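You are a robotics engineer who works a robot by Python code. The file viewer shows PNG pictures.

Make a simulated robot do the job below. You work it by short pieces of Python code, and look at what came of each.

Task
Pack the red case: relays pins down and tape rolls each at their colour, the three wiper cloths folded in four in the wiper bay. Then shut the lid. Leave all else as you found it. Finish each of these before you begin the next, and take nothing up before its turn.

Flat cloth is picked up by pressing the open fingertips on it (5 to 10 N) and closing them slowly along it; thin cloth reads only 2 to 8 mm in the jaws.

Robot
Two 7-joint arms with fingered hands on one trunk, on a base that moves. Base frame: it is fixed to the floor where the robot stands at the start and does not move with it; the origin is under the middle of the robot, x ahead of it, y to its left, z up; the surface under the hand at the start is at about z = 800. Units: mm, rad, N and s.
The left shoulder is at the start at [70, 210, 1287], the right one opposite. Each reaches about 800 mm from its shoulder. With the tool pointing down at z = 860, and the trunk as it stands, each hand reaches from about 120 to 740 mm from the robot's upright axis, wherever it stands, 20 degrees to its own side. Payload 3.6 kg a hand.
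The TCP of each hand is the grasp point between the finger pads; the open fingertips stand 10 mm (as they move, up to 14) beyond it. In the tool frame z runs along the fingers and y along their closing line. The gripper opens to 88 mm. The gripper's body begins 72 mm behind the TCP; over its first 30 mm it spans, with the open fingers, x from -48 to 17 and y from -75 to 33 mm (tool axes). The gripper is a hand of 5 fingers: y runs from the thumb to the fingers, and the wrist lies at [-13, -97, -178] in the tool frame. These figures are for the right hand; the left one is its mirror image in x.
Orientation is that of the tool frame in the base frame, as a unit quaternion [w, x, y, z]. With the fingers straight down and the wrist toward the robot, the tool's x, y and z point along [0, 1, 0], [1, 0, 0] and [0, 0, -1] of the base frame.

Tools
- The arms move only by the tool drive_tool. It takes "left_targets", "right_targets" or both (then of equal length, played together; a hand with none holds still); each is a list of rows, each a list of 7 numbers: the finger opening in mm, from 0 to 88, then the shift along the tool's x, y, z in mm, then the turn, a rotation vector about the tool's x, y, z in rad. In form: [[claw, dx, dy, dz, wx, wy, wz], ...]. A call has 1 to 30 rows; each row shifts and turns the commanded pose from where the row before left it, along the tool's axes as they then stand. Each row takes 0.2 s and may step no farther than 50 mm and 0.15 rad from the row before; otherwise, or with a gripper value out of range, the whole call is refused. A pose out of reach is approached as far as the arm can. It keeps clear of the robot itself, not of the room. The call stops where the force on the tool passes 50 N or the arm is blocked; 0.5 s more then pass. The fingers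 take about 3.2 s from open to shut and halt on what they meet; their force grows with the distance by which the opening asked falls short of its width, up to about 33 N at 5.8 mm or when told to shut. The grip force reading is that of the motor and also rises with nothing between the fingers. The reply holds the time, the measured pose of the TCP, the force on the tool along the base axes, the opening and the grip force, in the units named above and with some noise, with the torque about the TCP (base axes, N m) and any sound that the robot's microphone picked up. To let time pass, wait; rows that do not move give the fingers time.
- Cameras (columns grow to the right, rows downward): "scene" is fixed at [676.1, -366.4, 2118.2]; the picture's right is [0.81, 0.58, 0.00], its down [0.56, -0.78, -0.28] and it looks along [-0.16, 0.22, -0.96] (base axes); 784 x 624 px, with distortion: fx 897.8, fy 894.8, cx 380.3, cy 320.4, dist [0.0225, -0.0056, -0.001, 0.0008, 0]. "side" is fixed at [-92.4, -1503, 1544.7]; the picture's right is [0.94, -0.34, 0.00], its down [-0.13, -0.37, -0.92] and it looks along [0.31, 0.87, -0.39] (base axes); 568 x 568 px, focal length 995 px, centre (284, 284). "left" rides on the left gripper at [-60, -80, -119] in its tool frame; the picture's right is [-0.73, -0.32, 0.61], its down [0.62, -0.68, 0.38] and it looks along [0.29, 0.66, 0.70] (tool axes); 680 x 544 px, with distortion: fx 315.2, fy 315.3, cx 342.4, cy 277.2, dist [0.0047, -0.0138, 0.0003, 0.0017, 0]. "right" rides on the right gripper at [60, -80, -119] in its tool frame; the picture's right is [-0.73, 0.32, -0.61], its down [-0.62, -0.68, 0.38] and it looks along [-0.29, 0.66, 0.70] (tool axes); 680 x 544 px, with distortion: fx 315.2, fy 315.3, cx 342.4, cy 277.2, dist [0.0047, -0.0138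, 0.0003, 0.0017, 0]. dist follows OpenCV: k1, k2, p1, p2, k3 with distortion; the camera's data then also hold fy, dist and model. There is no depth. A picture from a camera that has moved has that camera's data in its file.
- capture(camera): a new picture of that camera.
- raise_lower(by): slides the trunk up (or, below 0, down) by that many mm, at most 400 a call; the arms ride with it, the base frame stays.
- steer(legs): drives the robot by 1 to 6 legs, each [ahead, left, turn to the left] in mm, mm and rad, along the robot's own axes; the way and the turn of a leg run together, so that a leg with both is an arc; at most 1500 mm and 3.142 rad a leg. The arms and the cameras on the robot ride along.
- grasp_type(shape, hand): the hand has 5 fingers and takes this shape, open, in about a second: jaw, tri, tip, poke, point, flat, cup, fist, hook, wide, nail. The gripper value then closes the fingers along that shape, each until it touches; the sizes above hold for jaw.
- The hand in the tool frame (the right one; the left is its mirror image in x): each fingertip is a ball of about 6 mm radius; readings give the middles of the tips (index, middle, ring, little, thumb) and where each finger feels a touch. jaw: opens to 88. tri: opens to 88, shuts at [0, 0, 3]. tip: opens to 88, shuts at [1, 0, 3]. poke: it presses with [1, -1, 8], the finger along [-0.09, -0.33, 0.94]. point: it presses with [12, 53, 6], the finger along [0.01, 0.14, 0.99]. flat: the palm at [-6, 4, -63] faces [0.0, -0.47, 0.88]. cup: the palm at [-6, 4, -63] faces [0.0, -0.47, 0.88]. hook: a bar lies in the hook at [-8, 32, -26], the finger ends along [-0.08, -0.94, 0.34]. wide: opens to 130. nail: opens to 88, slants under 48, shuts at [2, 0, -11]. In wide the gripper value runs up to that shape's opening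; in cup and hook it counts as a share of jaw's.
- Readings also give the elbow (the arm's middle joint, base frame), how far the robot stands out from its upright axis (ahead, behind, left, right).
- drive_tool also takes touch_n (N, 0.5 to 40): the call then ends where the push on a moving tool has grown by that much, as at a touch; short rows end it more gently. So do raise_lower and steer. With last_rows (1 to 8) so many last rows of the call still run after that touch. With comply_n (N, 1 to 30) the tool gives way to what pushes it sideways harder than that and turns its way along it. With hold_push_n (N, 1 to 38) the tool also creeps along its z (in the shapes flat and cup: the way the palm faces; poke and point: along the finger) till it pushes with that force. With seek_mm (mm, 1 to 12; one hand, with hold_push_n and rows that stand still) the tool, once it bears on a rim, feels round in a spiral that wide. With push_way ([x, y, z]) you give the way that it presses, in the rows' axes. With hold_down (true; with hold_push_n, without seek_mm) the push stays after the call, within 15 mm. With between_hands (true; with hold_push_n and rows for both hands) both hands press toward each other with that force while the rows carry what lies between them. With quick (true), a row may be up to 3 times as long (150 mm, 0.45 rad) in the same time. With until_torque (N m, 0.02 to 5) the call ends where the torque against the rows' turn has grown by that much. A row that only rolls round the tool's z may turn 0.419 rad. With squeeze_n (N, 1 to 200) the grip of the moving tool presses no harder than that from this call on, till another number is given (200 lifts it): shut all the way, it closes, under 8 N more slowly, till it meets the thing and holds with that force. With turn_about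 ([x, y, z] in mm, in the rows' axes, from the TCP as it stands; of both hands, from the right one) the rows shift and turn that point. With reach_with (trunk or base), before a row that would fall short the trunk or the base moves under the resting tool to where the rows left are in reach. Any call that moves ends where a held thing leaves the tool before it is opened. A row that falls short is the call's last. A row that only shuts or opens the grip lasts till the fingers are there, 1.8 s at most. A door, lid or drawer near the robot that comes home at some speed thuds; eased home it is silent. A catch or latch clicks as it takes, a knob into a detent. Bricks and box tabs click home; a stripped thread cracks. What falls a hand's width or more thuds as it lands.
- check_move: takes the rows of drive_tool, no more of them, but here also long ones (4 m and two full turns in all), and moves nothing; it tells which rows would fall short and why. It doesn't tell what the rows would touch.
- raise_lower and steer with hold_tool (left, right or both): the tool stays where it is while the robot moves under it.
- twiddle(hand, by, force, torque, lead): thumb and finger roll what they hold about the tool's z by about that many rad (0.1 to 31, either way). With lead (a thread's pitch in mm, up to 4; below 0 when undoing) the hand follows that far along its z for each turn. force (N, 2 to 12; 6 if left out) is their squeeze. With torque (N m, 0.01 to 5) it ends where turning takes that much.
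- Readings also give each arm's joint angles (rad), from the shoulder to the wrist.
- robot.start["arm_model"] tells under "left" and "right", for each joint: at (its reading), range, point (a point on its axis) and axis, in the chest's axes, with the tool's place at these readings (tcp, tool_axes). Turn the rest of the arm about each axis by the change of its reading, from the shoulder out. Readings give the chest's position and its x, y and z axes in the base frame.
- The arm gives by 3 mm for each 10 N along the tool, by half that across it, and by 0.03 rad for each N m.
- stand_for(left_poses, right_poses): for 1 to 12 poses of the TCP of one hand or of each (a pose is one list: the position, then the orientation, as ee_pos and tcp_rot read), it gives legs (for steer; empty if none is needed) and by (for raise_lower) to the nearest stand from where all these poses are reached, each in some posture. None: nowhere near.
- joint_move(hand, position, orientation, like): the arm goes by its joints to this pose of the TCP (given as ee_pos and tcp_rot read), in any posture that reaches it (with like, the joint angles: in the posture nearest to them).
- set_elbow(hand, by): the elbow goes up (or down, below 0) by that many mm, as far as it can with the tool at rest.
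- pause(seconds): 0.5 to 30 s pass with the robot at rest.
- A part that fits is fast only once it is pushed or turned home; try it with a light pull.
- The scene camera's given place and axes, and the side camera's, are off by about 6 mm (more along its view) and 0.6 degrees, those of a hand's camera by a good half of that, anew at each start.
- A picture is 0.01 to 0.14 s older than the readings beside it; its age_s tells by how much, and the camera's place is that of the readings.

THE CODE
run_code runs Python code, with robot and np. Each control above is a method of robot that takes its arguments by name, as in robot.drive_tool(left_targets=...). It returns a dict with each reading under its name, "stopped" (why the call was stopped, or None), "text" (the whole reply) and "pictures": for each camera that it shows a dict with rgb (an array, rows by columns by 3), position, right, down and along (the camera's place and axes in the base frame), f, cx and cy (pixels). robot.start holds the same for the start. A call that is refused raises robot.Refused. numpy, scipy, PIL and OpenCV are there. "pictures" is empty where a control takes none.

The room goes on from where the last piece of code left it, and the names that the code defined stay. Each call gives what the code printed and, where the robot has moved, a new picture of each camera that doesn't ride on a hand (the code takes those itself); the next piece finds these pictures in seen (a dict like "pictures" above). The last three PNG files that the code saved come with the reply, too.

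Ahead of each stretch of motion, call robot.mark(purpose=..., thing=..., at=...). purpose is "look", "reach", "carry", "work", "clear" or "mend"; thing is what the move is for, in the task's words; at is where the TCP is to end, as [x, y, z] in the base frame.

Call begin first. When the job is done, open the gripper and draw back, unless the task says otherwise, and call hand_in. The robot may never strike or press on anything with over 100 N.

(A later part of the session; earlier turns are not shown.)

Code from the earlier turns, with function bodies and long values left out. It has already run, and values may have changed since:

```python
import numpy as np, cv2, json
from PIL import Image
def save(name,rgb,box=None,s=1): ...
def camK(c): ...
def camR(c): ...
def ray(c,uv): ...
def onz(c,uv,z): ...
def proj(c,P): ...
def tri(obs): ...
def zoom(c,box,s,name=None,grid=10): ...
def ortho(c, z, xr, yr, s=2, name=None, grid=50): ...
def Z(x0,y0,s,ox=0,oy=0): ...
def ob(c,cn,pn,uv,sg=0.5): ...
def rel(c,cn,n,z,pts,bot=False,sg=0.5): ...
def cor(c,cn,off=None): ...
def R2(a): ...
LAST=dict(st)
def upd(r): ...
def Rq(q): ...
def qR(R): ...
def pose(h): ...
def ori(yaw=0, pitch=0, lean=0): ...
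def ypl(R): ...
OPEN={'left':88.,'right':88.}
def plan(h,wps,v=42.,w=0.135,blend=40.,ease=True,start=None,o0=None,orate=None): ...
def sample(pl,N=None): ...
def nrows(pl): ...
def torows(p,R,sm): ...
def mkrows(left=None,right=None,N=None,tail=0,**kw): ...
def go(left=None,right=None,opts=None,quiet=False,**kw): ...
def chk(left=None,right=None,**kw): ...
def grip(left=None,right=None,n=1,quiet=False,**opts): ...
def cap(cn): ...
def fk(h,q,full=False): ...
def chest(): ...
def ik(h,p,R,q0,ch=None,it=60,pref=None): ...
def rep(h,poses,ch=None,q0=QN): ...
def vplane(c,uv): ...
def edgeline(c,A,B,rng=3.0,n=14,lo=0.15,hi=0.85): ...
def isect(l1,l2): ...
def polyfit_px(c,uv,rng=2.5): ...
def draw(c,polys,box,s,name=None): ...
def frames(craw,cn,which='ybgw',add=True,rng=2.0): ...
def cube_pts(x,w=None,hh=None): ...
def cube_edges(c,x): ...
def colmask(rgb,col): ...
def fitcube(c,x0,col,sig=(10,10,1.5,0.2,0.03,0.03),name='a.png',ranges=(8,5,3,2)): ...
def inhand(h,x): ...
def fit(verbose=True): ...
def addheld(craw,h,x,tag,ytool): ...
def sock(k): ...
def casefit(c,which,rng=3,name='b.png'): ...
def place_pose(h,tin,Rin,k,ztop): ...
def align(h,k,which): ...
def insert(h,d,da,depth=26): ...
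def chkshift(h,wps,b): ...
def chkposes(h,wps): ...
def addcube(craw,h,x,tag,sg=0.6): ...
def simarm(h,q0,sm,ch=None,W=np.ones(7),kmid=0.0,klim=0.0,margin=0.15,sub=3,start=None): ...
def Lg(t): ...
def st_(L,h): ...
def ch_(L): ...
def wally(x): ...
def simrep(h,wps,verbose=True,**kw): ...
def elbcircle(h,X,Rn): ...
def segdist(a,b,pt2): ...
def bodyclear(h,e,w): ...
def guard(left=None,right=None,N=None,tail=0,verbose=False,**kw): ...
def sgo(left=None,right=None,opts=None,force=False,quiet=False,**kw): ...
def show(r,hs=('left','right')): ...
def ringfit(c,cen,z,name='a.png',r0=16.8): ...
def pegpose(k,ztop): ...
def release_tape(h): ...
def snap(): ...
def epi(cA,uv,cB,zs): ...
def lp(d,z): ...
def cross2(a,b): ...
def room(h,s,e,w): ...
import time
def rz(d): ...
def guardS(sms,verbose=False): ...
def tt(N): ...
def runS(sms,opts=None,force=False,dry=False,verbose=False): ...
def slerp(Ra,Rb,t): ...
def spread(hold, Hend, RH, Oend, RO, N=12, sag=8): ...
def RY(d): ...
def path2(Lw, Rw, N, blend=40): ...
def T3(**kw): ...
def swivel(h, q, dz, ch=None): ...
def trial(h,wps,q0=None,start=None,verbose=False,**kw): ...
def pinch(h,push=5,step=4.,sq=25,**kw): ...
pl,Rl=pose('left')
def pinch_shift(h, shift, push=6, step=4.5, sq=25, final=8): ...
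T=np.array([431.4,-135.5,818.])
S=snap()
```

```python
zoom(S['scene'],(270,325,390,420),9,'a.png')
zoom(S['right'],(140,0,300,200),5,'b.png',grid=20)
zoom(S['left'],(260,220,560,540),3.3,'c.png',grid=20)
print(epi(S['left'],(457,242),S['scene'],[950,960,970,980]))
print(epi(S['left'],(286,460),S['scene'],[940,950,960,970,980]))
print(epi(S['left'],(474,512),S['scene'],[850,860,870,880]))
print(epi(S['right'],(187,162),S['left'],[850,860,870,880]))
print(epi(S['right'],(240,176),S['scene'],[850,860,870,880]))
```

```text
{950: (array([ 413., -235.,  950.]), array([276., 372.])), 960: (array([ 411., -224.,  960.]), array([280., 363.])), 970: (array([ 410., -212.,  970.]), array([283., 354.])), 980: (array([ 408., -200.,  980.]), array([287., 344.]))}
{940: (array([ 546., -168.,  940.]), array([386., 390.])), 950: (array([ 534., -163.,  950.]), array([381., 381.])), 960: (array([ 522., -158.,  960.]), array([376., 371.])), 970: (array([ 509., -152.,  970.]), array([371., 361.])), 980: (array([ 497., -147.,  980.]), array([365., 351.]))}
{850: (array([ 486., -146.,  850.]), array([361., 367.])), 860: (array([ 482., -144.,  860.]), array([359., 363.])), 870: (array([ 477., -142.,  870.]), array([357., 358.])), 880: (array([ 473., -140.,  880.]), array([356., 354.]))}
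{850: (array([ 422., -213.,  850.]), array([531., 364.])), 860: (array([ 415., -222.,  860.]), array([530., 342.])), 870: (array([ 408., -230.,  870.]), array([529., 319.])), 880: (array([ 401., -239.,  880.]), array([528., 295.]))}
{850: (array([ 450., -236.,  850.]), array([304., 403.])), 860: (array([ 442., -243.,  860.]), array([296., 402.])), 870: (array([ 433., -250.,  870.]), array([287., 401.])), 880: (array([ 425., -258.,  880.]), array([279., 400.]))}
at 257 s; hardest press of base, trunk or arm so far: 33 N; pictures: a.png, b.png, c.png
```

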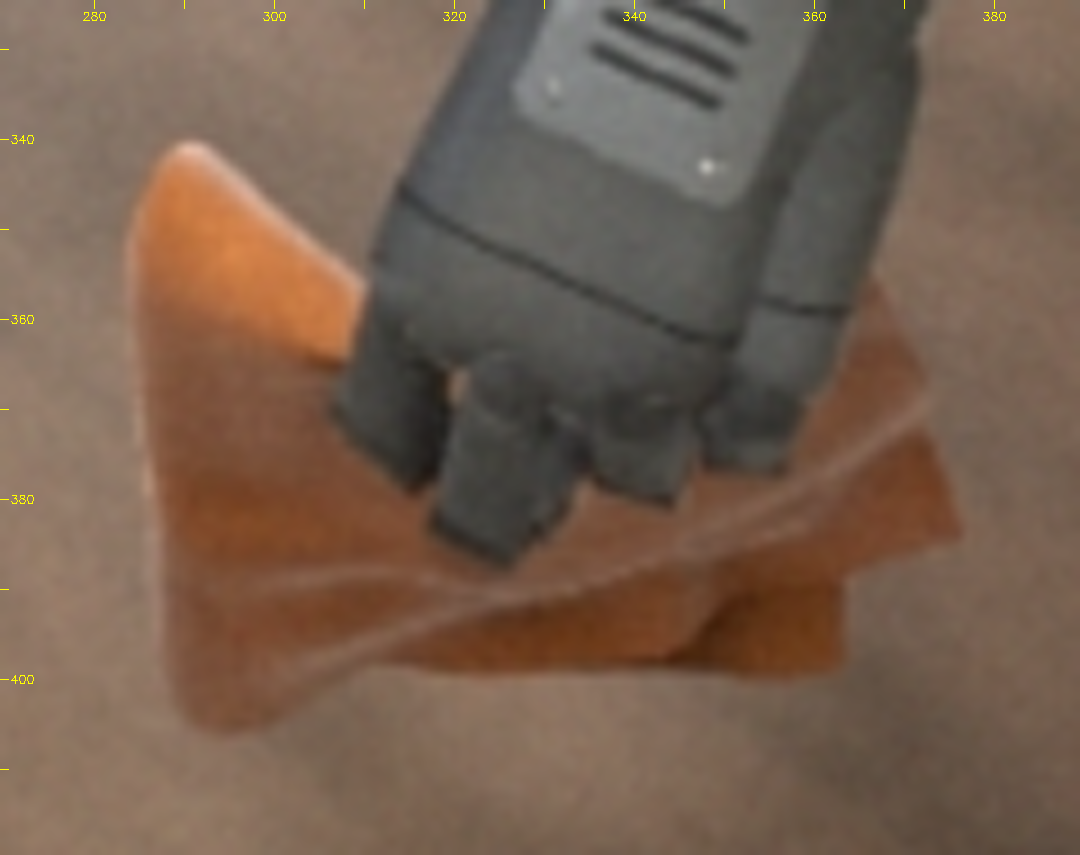

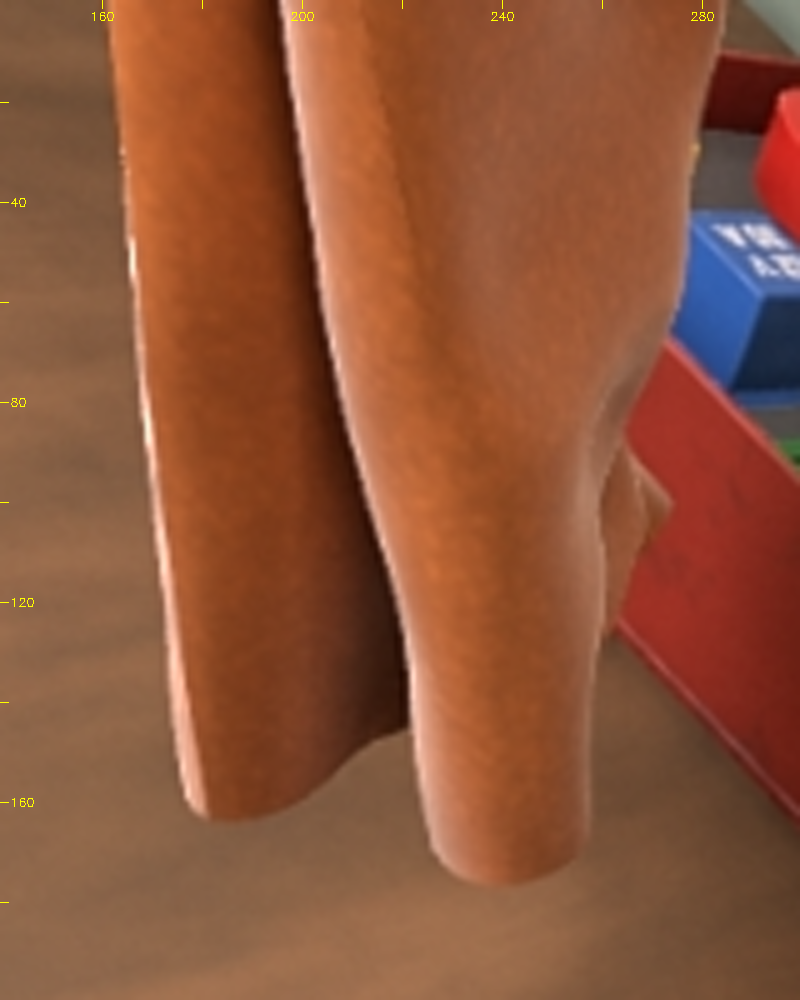

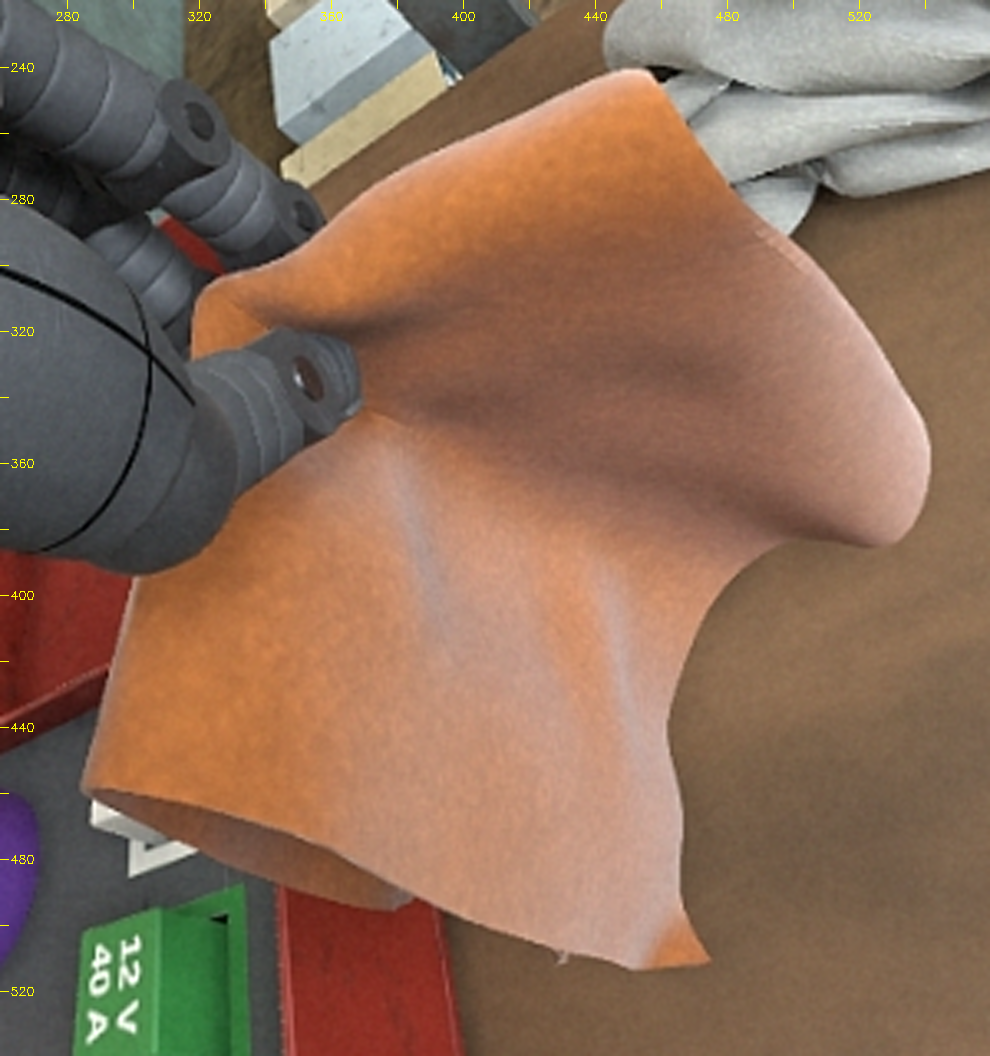

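```python
r=upd(robot.steer(legs=[[55,0,-0.25]],hold_tool='right'));show(r)
print({k:LAST[k] for k in LAST if 'base' in k or 'chest' in k or 'elbow' in k})
Lw=[((540,-328,972),ori(-20,10),0),((570,-333,942),ori(-10,12),0),((630,-333,912),ori(-8,12),0),((682,-333,874),ori(-8,12),0),((712,-333,834),ori(-8,12),0)]
guard(left=Lw,verbose=True,v=30)
S=snap()
ortho(S['scene'],805,(540,800),(-460,-200),3.5,'a.png',grid=20)
ortho(S['scene'],861,(540,800),(-460,-200),3.5,'b.png',grid=20)
```

```text
left t 259.8 [ 521.1 -311.   972.7] [-9.417e+01  1.438e+01 -6.000e-02] F [-0.4, 0.2, -0.6] open 2.2 grip 25.4 touch None
right t 259.8 [ 385.8 -377.8  899.9] [ 1.978e+01  1.000e-02 -9.960e+00] F [1.0, -0.8, 0.0] open 35.0 grip 0.1 touch None
{'left_elbow': [464.0, 102.0, 1183.0], 'right_elbow': [211.0, -717.0, 1147.0], 'chest position': [100.1, -239.5, 1283.8], 'chest axes': [[0.9687, -0.2484, -0.0023], [0.2484, 0.9687, 0.0001], [0.0022, -0.0006, 1.0]], 'hardest press of base, trunk or arm so far': '33 N'}
left: 19 rows, joint margin 0.00 (j6, row 12), room 195, worst swing 195, body 79, err 0, end q [ 1.26  0.18 -2.16  1.15  0.38 -0.88  1.97] elbow [ 503.  -93. 1176.] OK
    [ 522. -312.  973.] [-90.  14.   0.] [ 1.1   0.85 -1.54  1.98  1.4  -0.53 -0.32] [ 464.  103. 1183.]
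    [ 524. -314.  973.] [-82.  14.   0.] [ 1.06  0.85 -1.51  2.03  1.11 -0.54  0.02] [ 460.  105. 1176.]
    [ 526. -315.  973.] [-75.  13.   1.] [ 0.98  0.84 -1.44  2.08  0.86 -0.63  0.29] [ 453.  104. 1161.]
    [ 528. -317.  972.] [-67.  13.   1.] [ 0.9   0.82 -1.37  2.12  0.67 -0.74  0.5 ] [ 446.  101. 1146.]
    [ 530. -319.  972.] [-60.  12.   1.] [ 0.84  0.79 -1.31  2.15  0.52 -0.86  0.67] [ 442.   94. 1131.]
    [ 532. -321.  972.] [-52.  12.   1.] [ 0.79  0.74 -1.28  2.17  0.4  -0.99  0.8 ] [ 438.   84. 1118.]
    [ 534. -322.  972.] [-45.  11.   1.] [ 0.76  0.69 -1.26  2.18  0.3  -1.13  0.92] [ 436.   72. 1105.]
    [ 535. -323.  972.] [-38.  11.   1.] [ 0.73  0.63 -1.25  2.18  0.21 -1.26  1.02] [ 434.   57. 1094.]
    [ 537. -325.  971.] [-30.  11.   0.] [ 0.71  0.57 -1.24  2.17  0.14 -1.4   1.11] [ 433.   40. 1084.]
    [ 539. -326.  970.] [-23.  10.   0.] [ 1.41  0.49 -1.98  2.15  0.34 -1.38  1.83] [ 517.   -5. 1228.]
    [ 554. -330.  958.] [-15.  11.  -0.] [ 1.51  0.37 -2.1   2.06  0.4  -1.41  2.03] [ 524.  -41. 1250.]
    [ 576. -333.  940.] [-10.  12.  -0.] [ 1.48  0.32 -2.12  1.94  0.41 -1.41  2.1 ] [ 523.  -56. 1241.]
    [ 602. -333.  926.] [-9. 12. -0.] [ 1.46  0.31 -2.13  1.83  0.41 -1.33  2.07] [ 522.  -57. 1235.]
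    [ 627. -333.  912.] [-8. 12. -0.] [ 1.43  0.3  -2.13  1.72  0.4  -1.26  2.05] [ 520.  -59. 1228.]
    [ 652. -333.  896.] [-8. 12. -0.] [ 1.41  0.29 -2.14  1.6   0.4  -1.17  2.03] [ 519.  -64. 1219.]
    [ 675. -333.  878.] [-8. 12. -0.] [ 1.37  0.26 -2.14  1.47  0.39 -1.07  2.01] [ 516.  -71. 1208.]
    [ 695. -333.  857.] [-8. 12. -0.] [ 1.32  0.23 -2.15  1.32  0.39 -0.98  1.99] [ 511.  -80. 1194.]
    [ 707. -333.  841.] [-8. 12. -0.] [ 1.28  0.2  -2.16  1.21  0.38 -0.92  1.98] [ 506.  -89. 1182.]
    [ 712. -333.  834.] [-8. 12. -0.] [ 1.26  0.18 -2.16  1.15  0.38 -0.88  1.97] [ 503.  -93. 1176.]
at 261 s; hardest press of base, trunk or arm so far: 33 N; pictures: scene, side, a.png, b.png
```

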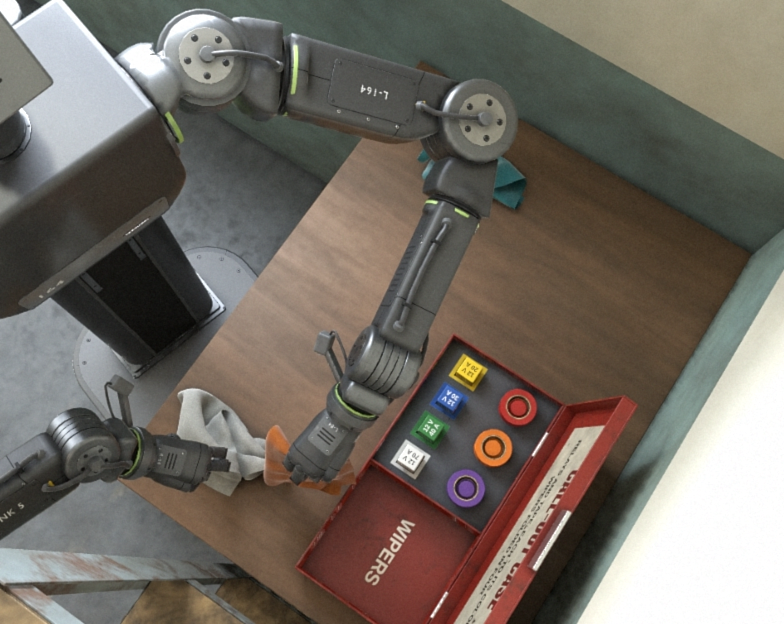

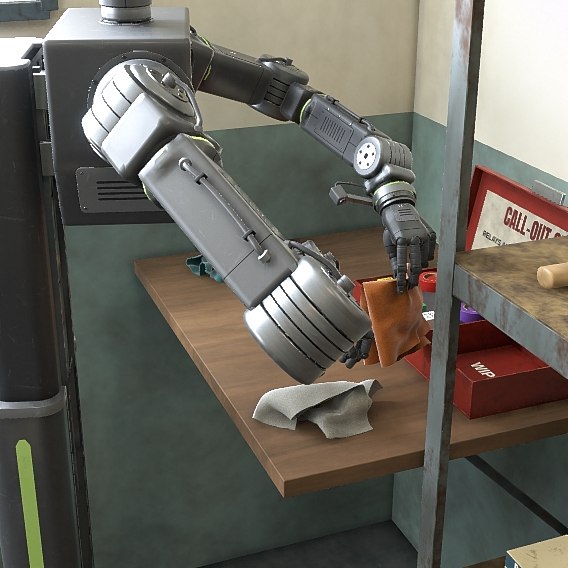

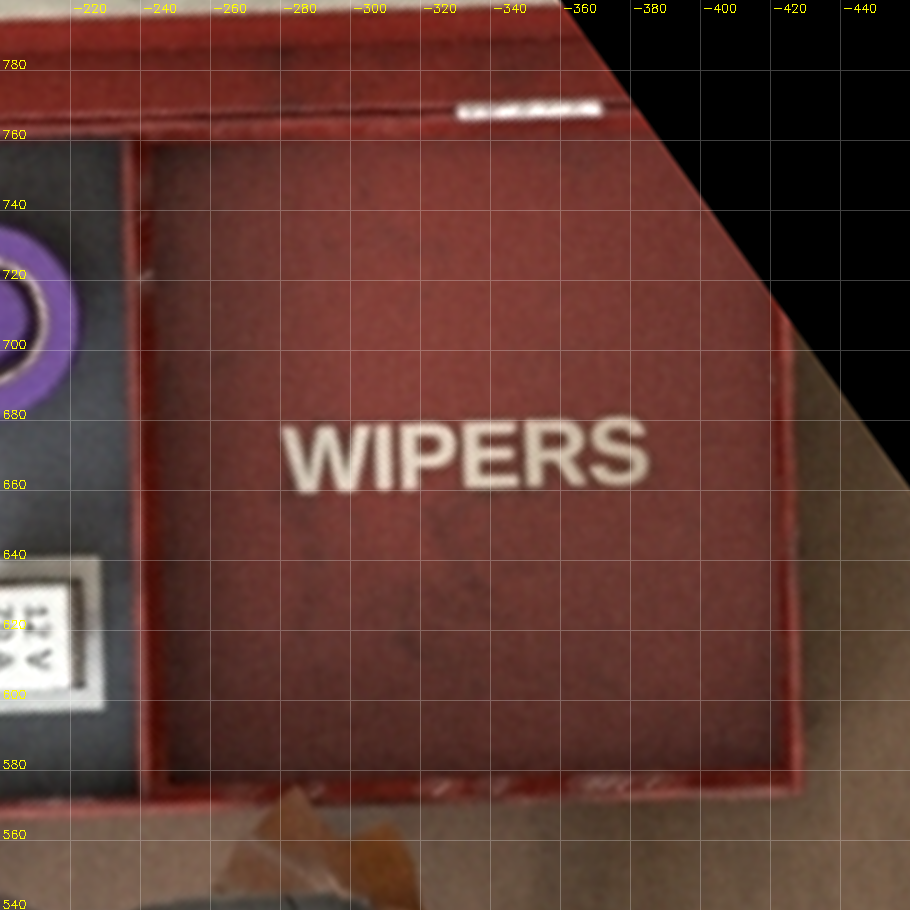

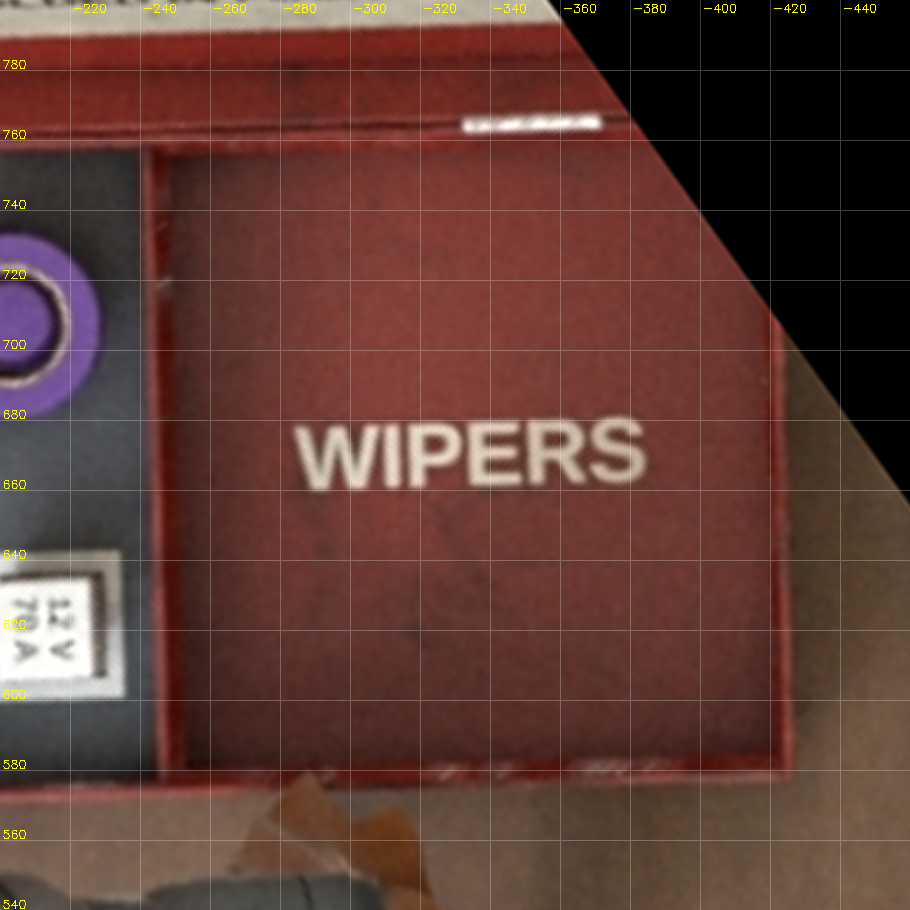

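```python
for ln,pt in[(12,0),(18,5),(22,8)]:
    Lw=[((542,-328,968),ori(-28,pt,ln),0),((575,-333,938),ori(-15,pt,ln),0),((630,-333,910),ori(-10,pt+4,ln),0),((682,-333,874),ori(-8,10,ln*.5),0),((712,-333,836),ori(-6,12,0),0)]
    print(ln,pt);guard(left=Lw,v=30,verbose=(ln==18))
```

```text
12 0
left: 18 rows, joint margin 0.12 (j6, row 11), room 198, worst swing 198, body 65, err 0, end q [ 0.82  0.25 -1.32  1.15  0.   -1.01  1.42] elbow [ 450.  -63. 1081.] OK
18 5
left: 18 rows, joint margin 0.25 (j6, row 11), room 195, worst swing 195, body 61, err 0, end q [ 0.77  0.23 -1.23  1.15 -0.04 -1.01  1.36] elbow [ 440.  -64. 1071.] OK
    [ 522. -312.  972.] [-90.  14.   1.] [ 1.1   0.85 -1.54  1.96  1.46 -0.53 -0.36] [ 464.  102. 1182.]
    [ 525. -314.  972.] [-82.  14.   4.] [ 1.08  0.85 -1.53  1.99  1.27 -0.51 -0.08] [ 462.  104. 1179.]
    [ 527. -316.  971.] [-75.  14.   6.] [ 1.02  0.85 -1.48  2.02  1.07 -0.55  0.18] [ 457.  105. 1169.]
    [ 529. -318.  971.] [-67.  13.   9.] [ 0.96  0.84 -1.41  2.04  0.91 -0.61  0.4 ] [ 451.  104. 1157.]
    [ 532. -320.  970.] [-59.  12.  11.] [ 0.89  0.82 -1.35  2.07  0.77 -0.68  0.59] [ 445.  102. 1145.]
    [ 534. -322.  970.] [-52.  11.  13.] [ 0.84  0.8  -1.29  2.09  0.66 -0.77  0.76] [ 441.   97. 1133.]
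    [ 537. -323.  969.] [-45.   9.  15.] [ 0.79  0.77 -1.25  2.1   0.57 -0.86  0.91] [ 437.   92. 1122.]
    [ 539. -325.  968.] [-37.   8.  16.] [ 0.75  0.74 -1.21  2.11  0.49 -0.96  1.04] [ 434.   84. 1112.]
    [ 541. -326.  967.] [-30.   6.  18.] [ 0.72  0.7  -1.18  2.11  0.43 -1.06  1.16] [ 431.   76. 1103.]
    [ 556. -330.  956.] [-23.   5.  18.] [ 0.69  0.65 -1.17  2.06  0.34 -1.12  1.26] [ 428.   62. 1090.]
    [ 575. -332.  940.] [-15.   5.  18.] [ 0.67  0.59 -1.15  1.98  0.25 -1.16  1.35] [ 425.   47. 1079.]
    [ 600. -333.  925.] [-13.   7.  18.] [ 0.66  0.56 -1.15  1.88  0.19 -1.11  1.37] [ 424.   40. 1075.]
    [ 626. -333.  911.] [-10.   9.  18.] [ 0.66  0.53 -1.14  1.78  0.13 -1.04  1.39] [ 424.   31. 1071.]
    [ 650. -333.  896.] [-9.  9. 15.] [ 0.69  0.48 -1.16  1.65  0.11 -1.03  1.37] [ 430.   14. 1071.]
    [ 674. -333.  879.] [-8. 10. 10.] [ 0.72  0.41 -1.17  1.51  0.08 -1.03  1.35] [ 436.   -7. 1071.]
    [ 694. -333.  859.] [-7. 11.  5.] [ 0.74  0.33 -1.2   1.35  0.03 -1.02  1.35] [ 440.  -33. 1071.]
    [ 707. -333.  843.] [-6. 12.  2.] [ 0.76  0.26 -1.22  1.22 -0.02 -1.02  1.35] [ 440.  -54. 1071.]
    [ 712. -333.  836.] [-6. 12. -0.] [ 0.77  0.23 -1.23  1.15 -0.04 -1.01  1.36] [ 440.  -64. 1071.]
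22 8
left: 18 rows, joint margin 0.35 (j6, row 11), room 191, worst swing 191, body 58, err 0, end q [ 0.73  0.22 -1.16  1.15 -0.08 -1.01  1.31] elbow [ 433.  -66. 1065.] OK
at 261 s; hardest press of base, trunk or arm so far: 33 N; pictures: none, as the robot has not moved
```

```python
ln,pt=14,2
Lw=[((542,-328,968),ori(-28,pt,ln),0),((575,-333,938),ori(-15,pt,ln),0),((640,-333,905),ori(-10,7,10),0)]
sgo(left=Lw,v=28)
S=snap()
ortho(S['scene'],870,(500,780),(-460,-200),3.3,'a.png',grid=20)
Image.fromarray(S['left']['rgb']).resize((1020,816)).save('b.png')
zoom(S['side'],(350,250,550,430),5,'c.png')
```

```text
left: 15 rows, joint margin 0.17 (j6, row 11), room 197, worst swing 197, body 90, err 0, end q [ 0.77  0.47 -1.23  1.69  0.18 -1.16  1.37] elbow [ 445.    9. 1085.] OK
left t 264.0 [ 639.6 -333.1  905.2] [-10.16   6.88  10.24] F [-0.3, -0.6, 0.7] open 0.0 grip 25.3 touch None
   elbows [444.0, 11.0, 1084.0] [212.0, -717.0, 1146.0]
at 265 s; hardest press of base, trunk or arm so far: 33 N; pictures: scene, side, a.png, b.png, c.png
```

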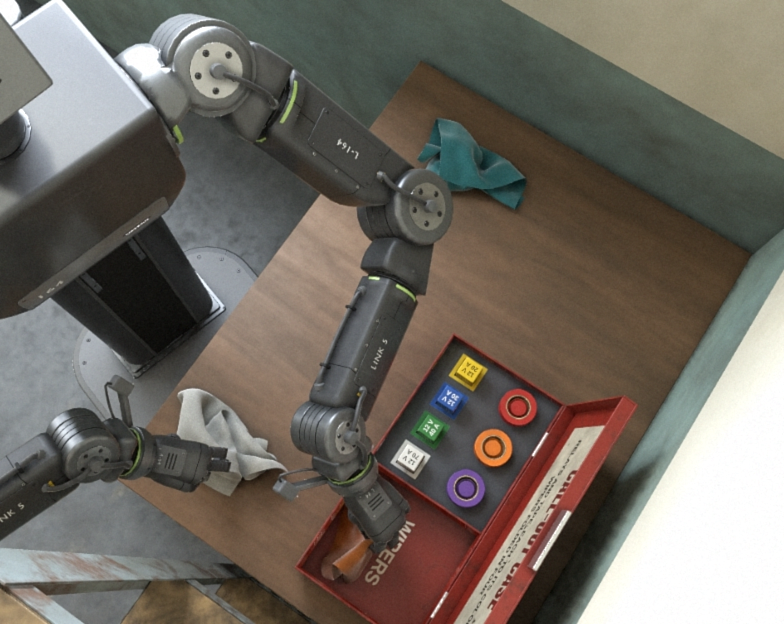

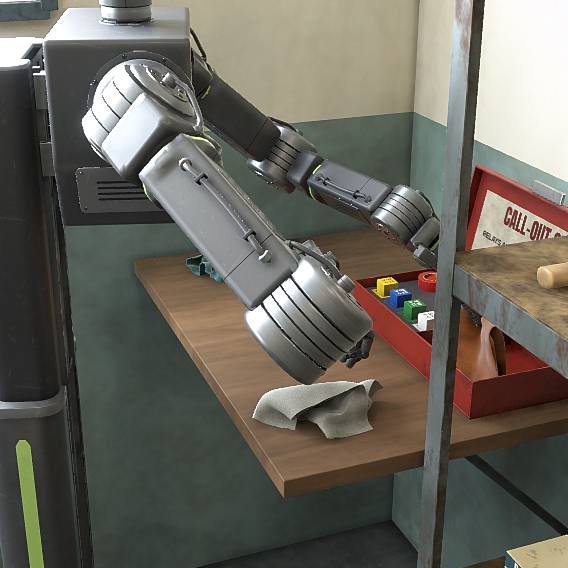

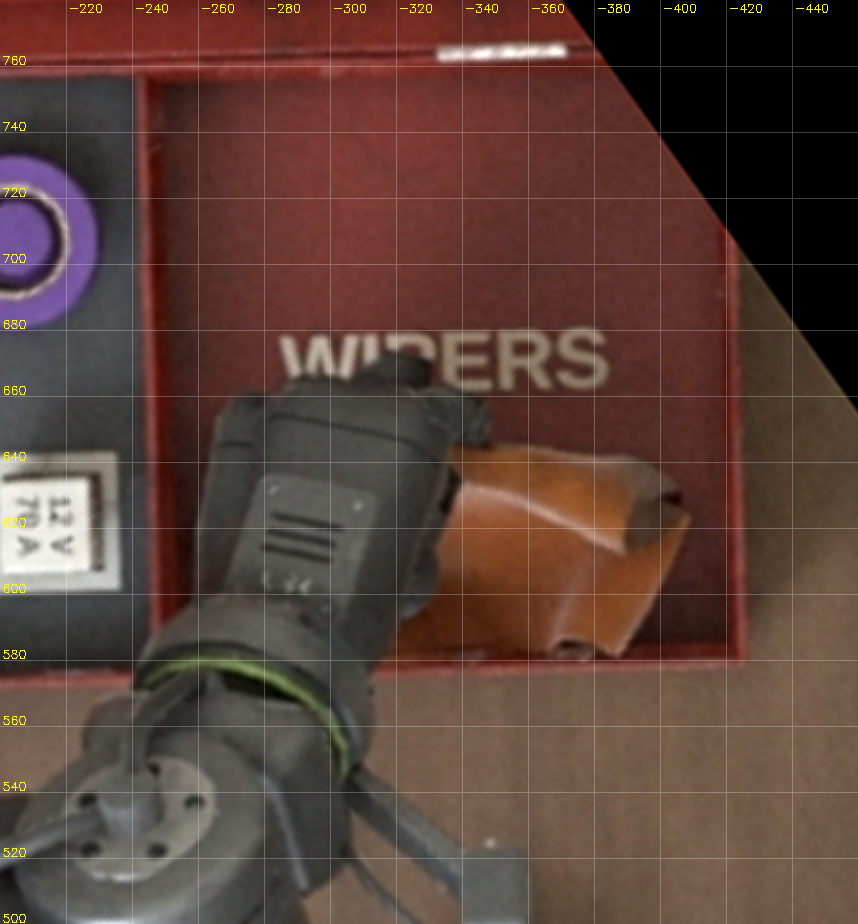

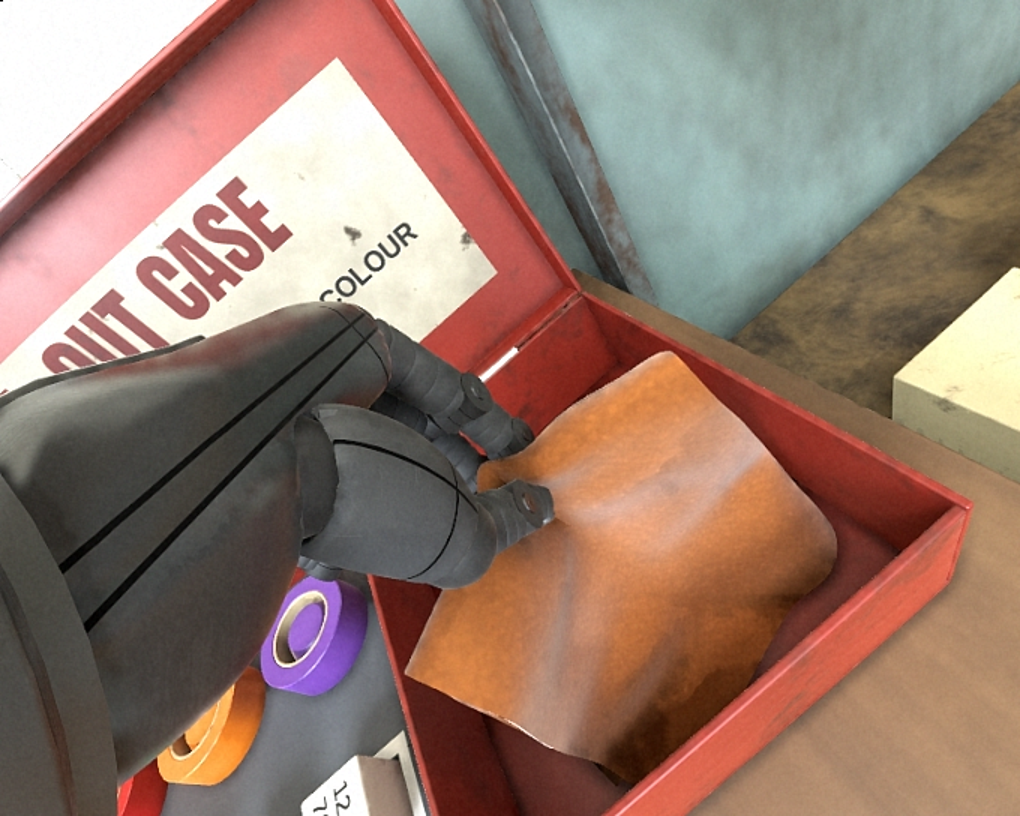

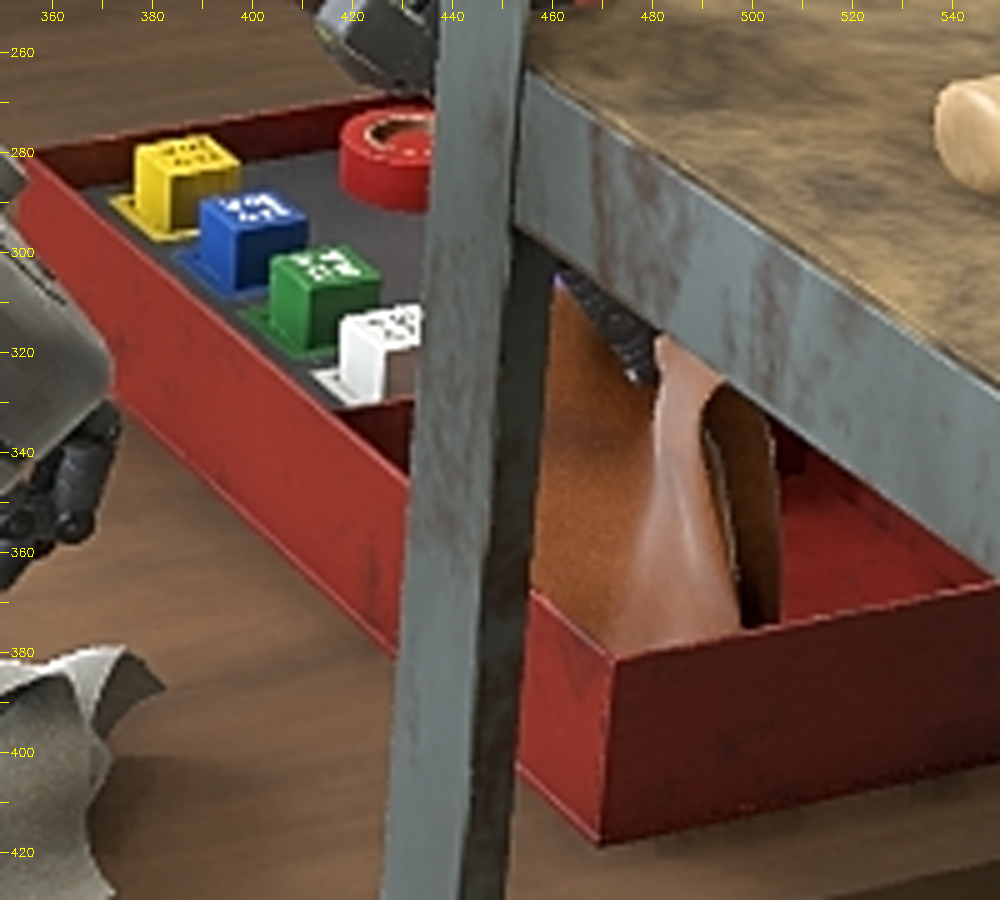

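```python
sgo(left=[((682,-330,876),ori(-6,8,4),0),((714,-329,832),ori(-2,8,0),0)],v=20)
S=snap()
ortho(S['scene'],820,(500,780),(-460,-200),3.3,'a.png',grid=20)
Image.fromarray(S['left']['rgb']).resize((1020,816)).save('b.png')
zoom(S['side'],(350,250,550,430),5,'c.png')
```

```text
left: 7 rows, joint margin 0.26 (j6, row 1), room 296, worst swing 296, body 62, err 0, end q [ 0.82  0.21 -1.27  1.09  0.07 -1.05  1.38] elbow [ 449.  -73. 1082.] OK
left t 267.1 [ 714.7 -328.7  832.3] [-2.13  8.19 -0.23] F [-0.6, -0.3, 0.7] open 0.0 grip 24.5 touch None
   elbows [449.0, -70.0, 1081.0] [212.0, -717.0, 1146.0]
at 267 s; hardest press of base, trunk or arm so far: 33 N; pictures: scene, side, a.png, b.png, c.png
```

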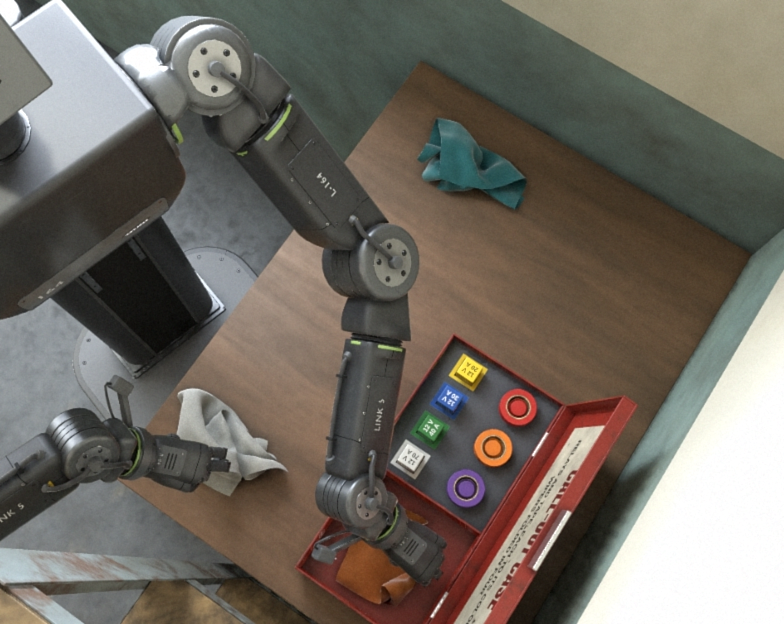

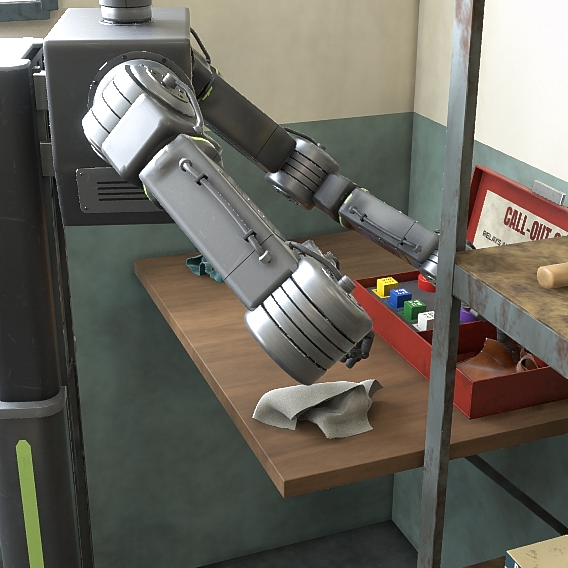

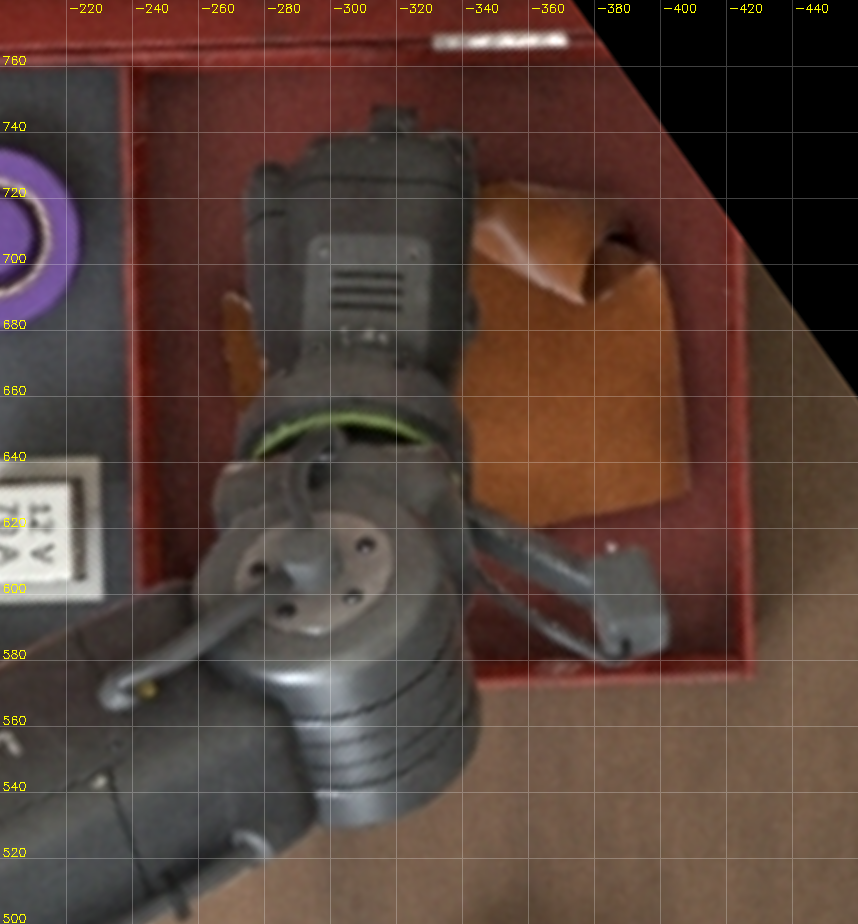

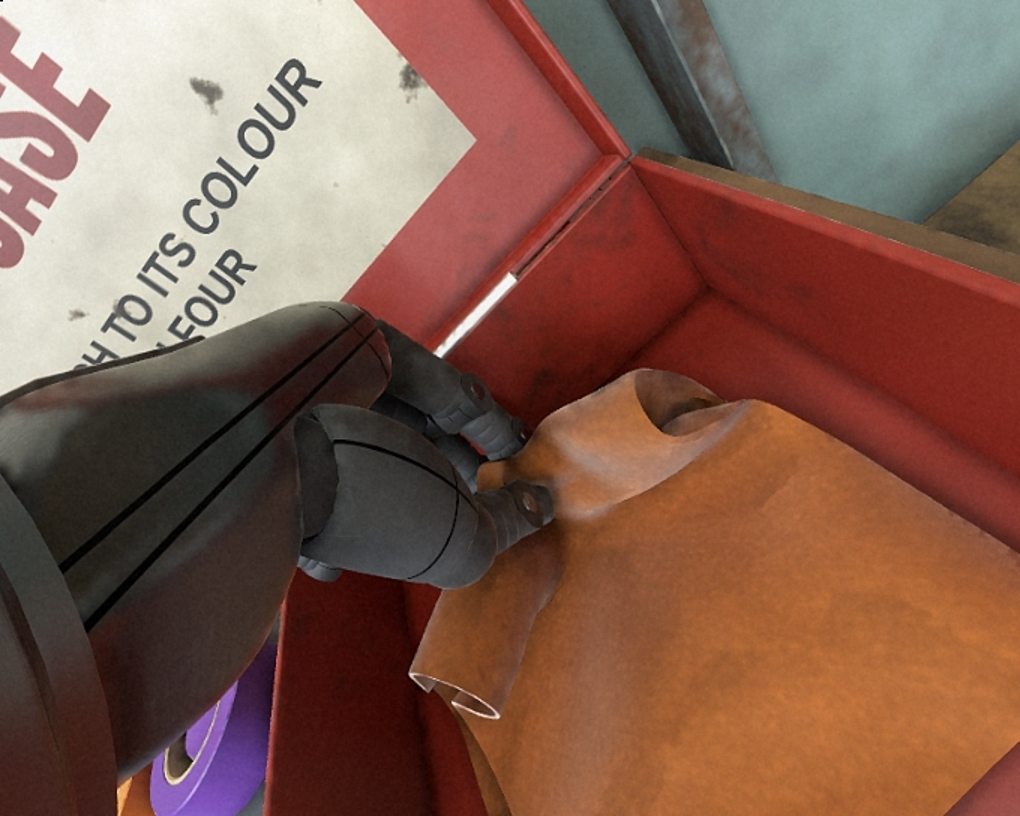

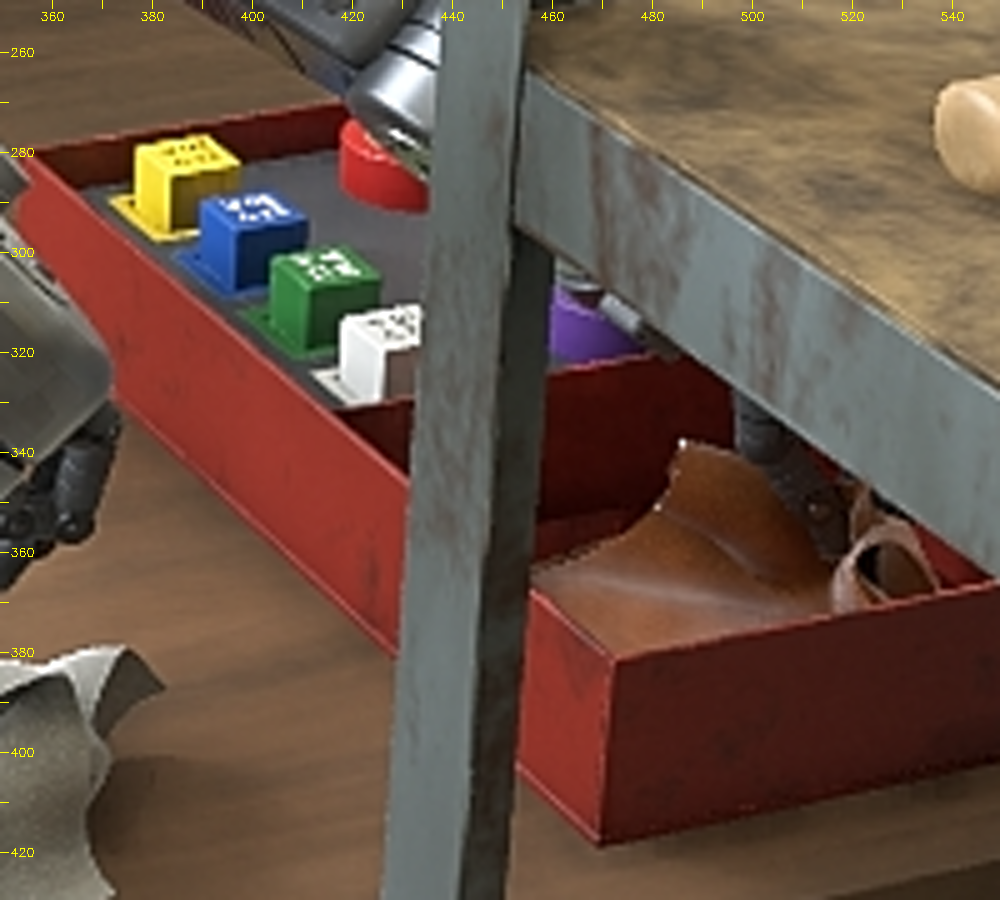

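```python
robot.mark(purpose='clear',thing='orange wiper cloth in the wiper bay',at=[600,-320,930])
pl,Rl=pose('left')
r=upd(robot.drive_tool(left_targets=torows(pl,Rl,[(pl+[-1,0,-3],Rl,8),(pl+[-2,0,-3],Rl,14),(pl+[-3,0,0],Rl,20),(pl+[-3,0,12],Rl,24)])));OPEN['left']=24;show(r,['left'])
sgo(left=[(pl+[-3,0,60],ori(-8,8,5),28),((620,-300,935),ori(-25,8,14),30)],v=32,blend=25)
S=snap()
ortho(S['scene'],815,(500,780),(-460,-200),3.3,'a.png',grid=20)
Image.fromarray(S['left']['rgb']).resize((1020,816)).save('b.png')
zoom(S['side'],(400,290,568,430),6,'c.png')
```

```text
left t 268.3 [ 711.8 -328.8  844.2] [-1.97  8.19 -0.22] F [0.5, -0.3, -0.5] open 23.8 grip 0.0 touch None
left: 7 rows, joint margin 0.32 (j6, row 1), room 222, worst swing 222, body 70, err 0, end q [ 0.78  0.71 -1.22  1.88  0.4  -0.91  1.15] elbow [ 439.   76. 1113.] OK
left t 270.6 [ 619.7 -299.6  934.8] [-24.67   8.11  14.07] F [0.5, 0.3, 0.1] open 28.6 grip 0.1 touch None
   elbows [439.0, 78.0, 1115.0] [212.0, -717.0, 1147.0]
at 271 s; hardest press of base, trunk or arm so far: 33 N; pictures: scene, side, a.png, b.png, c.png
```

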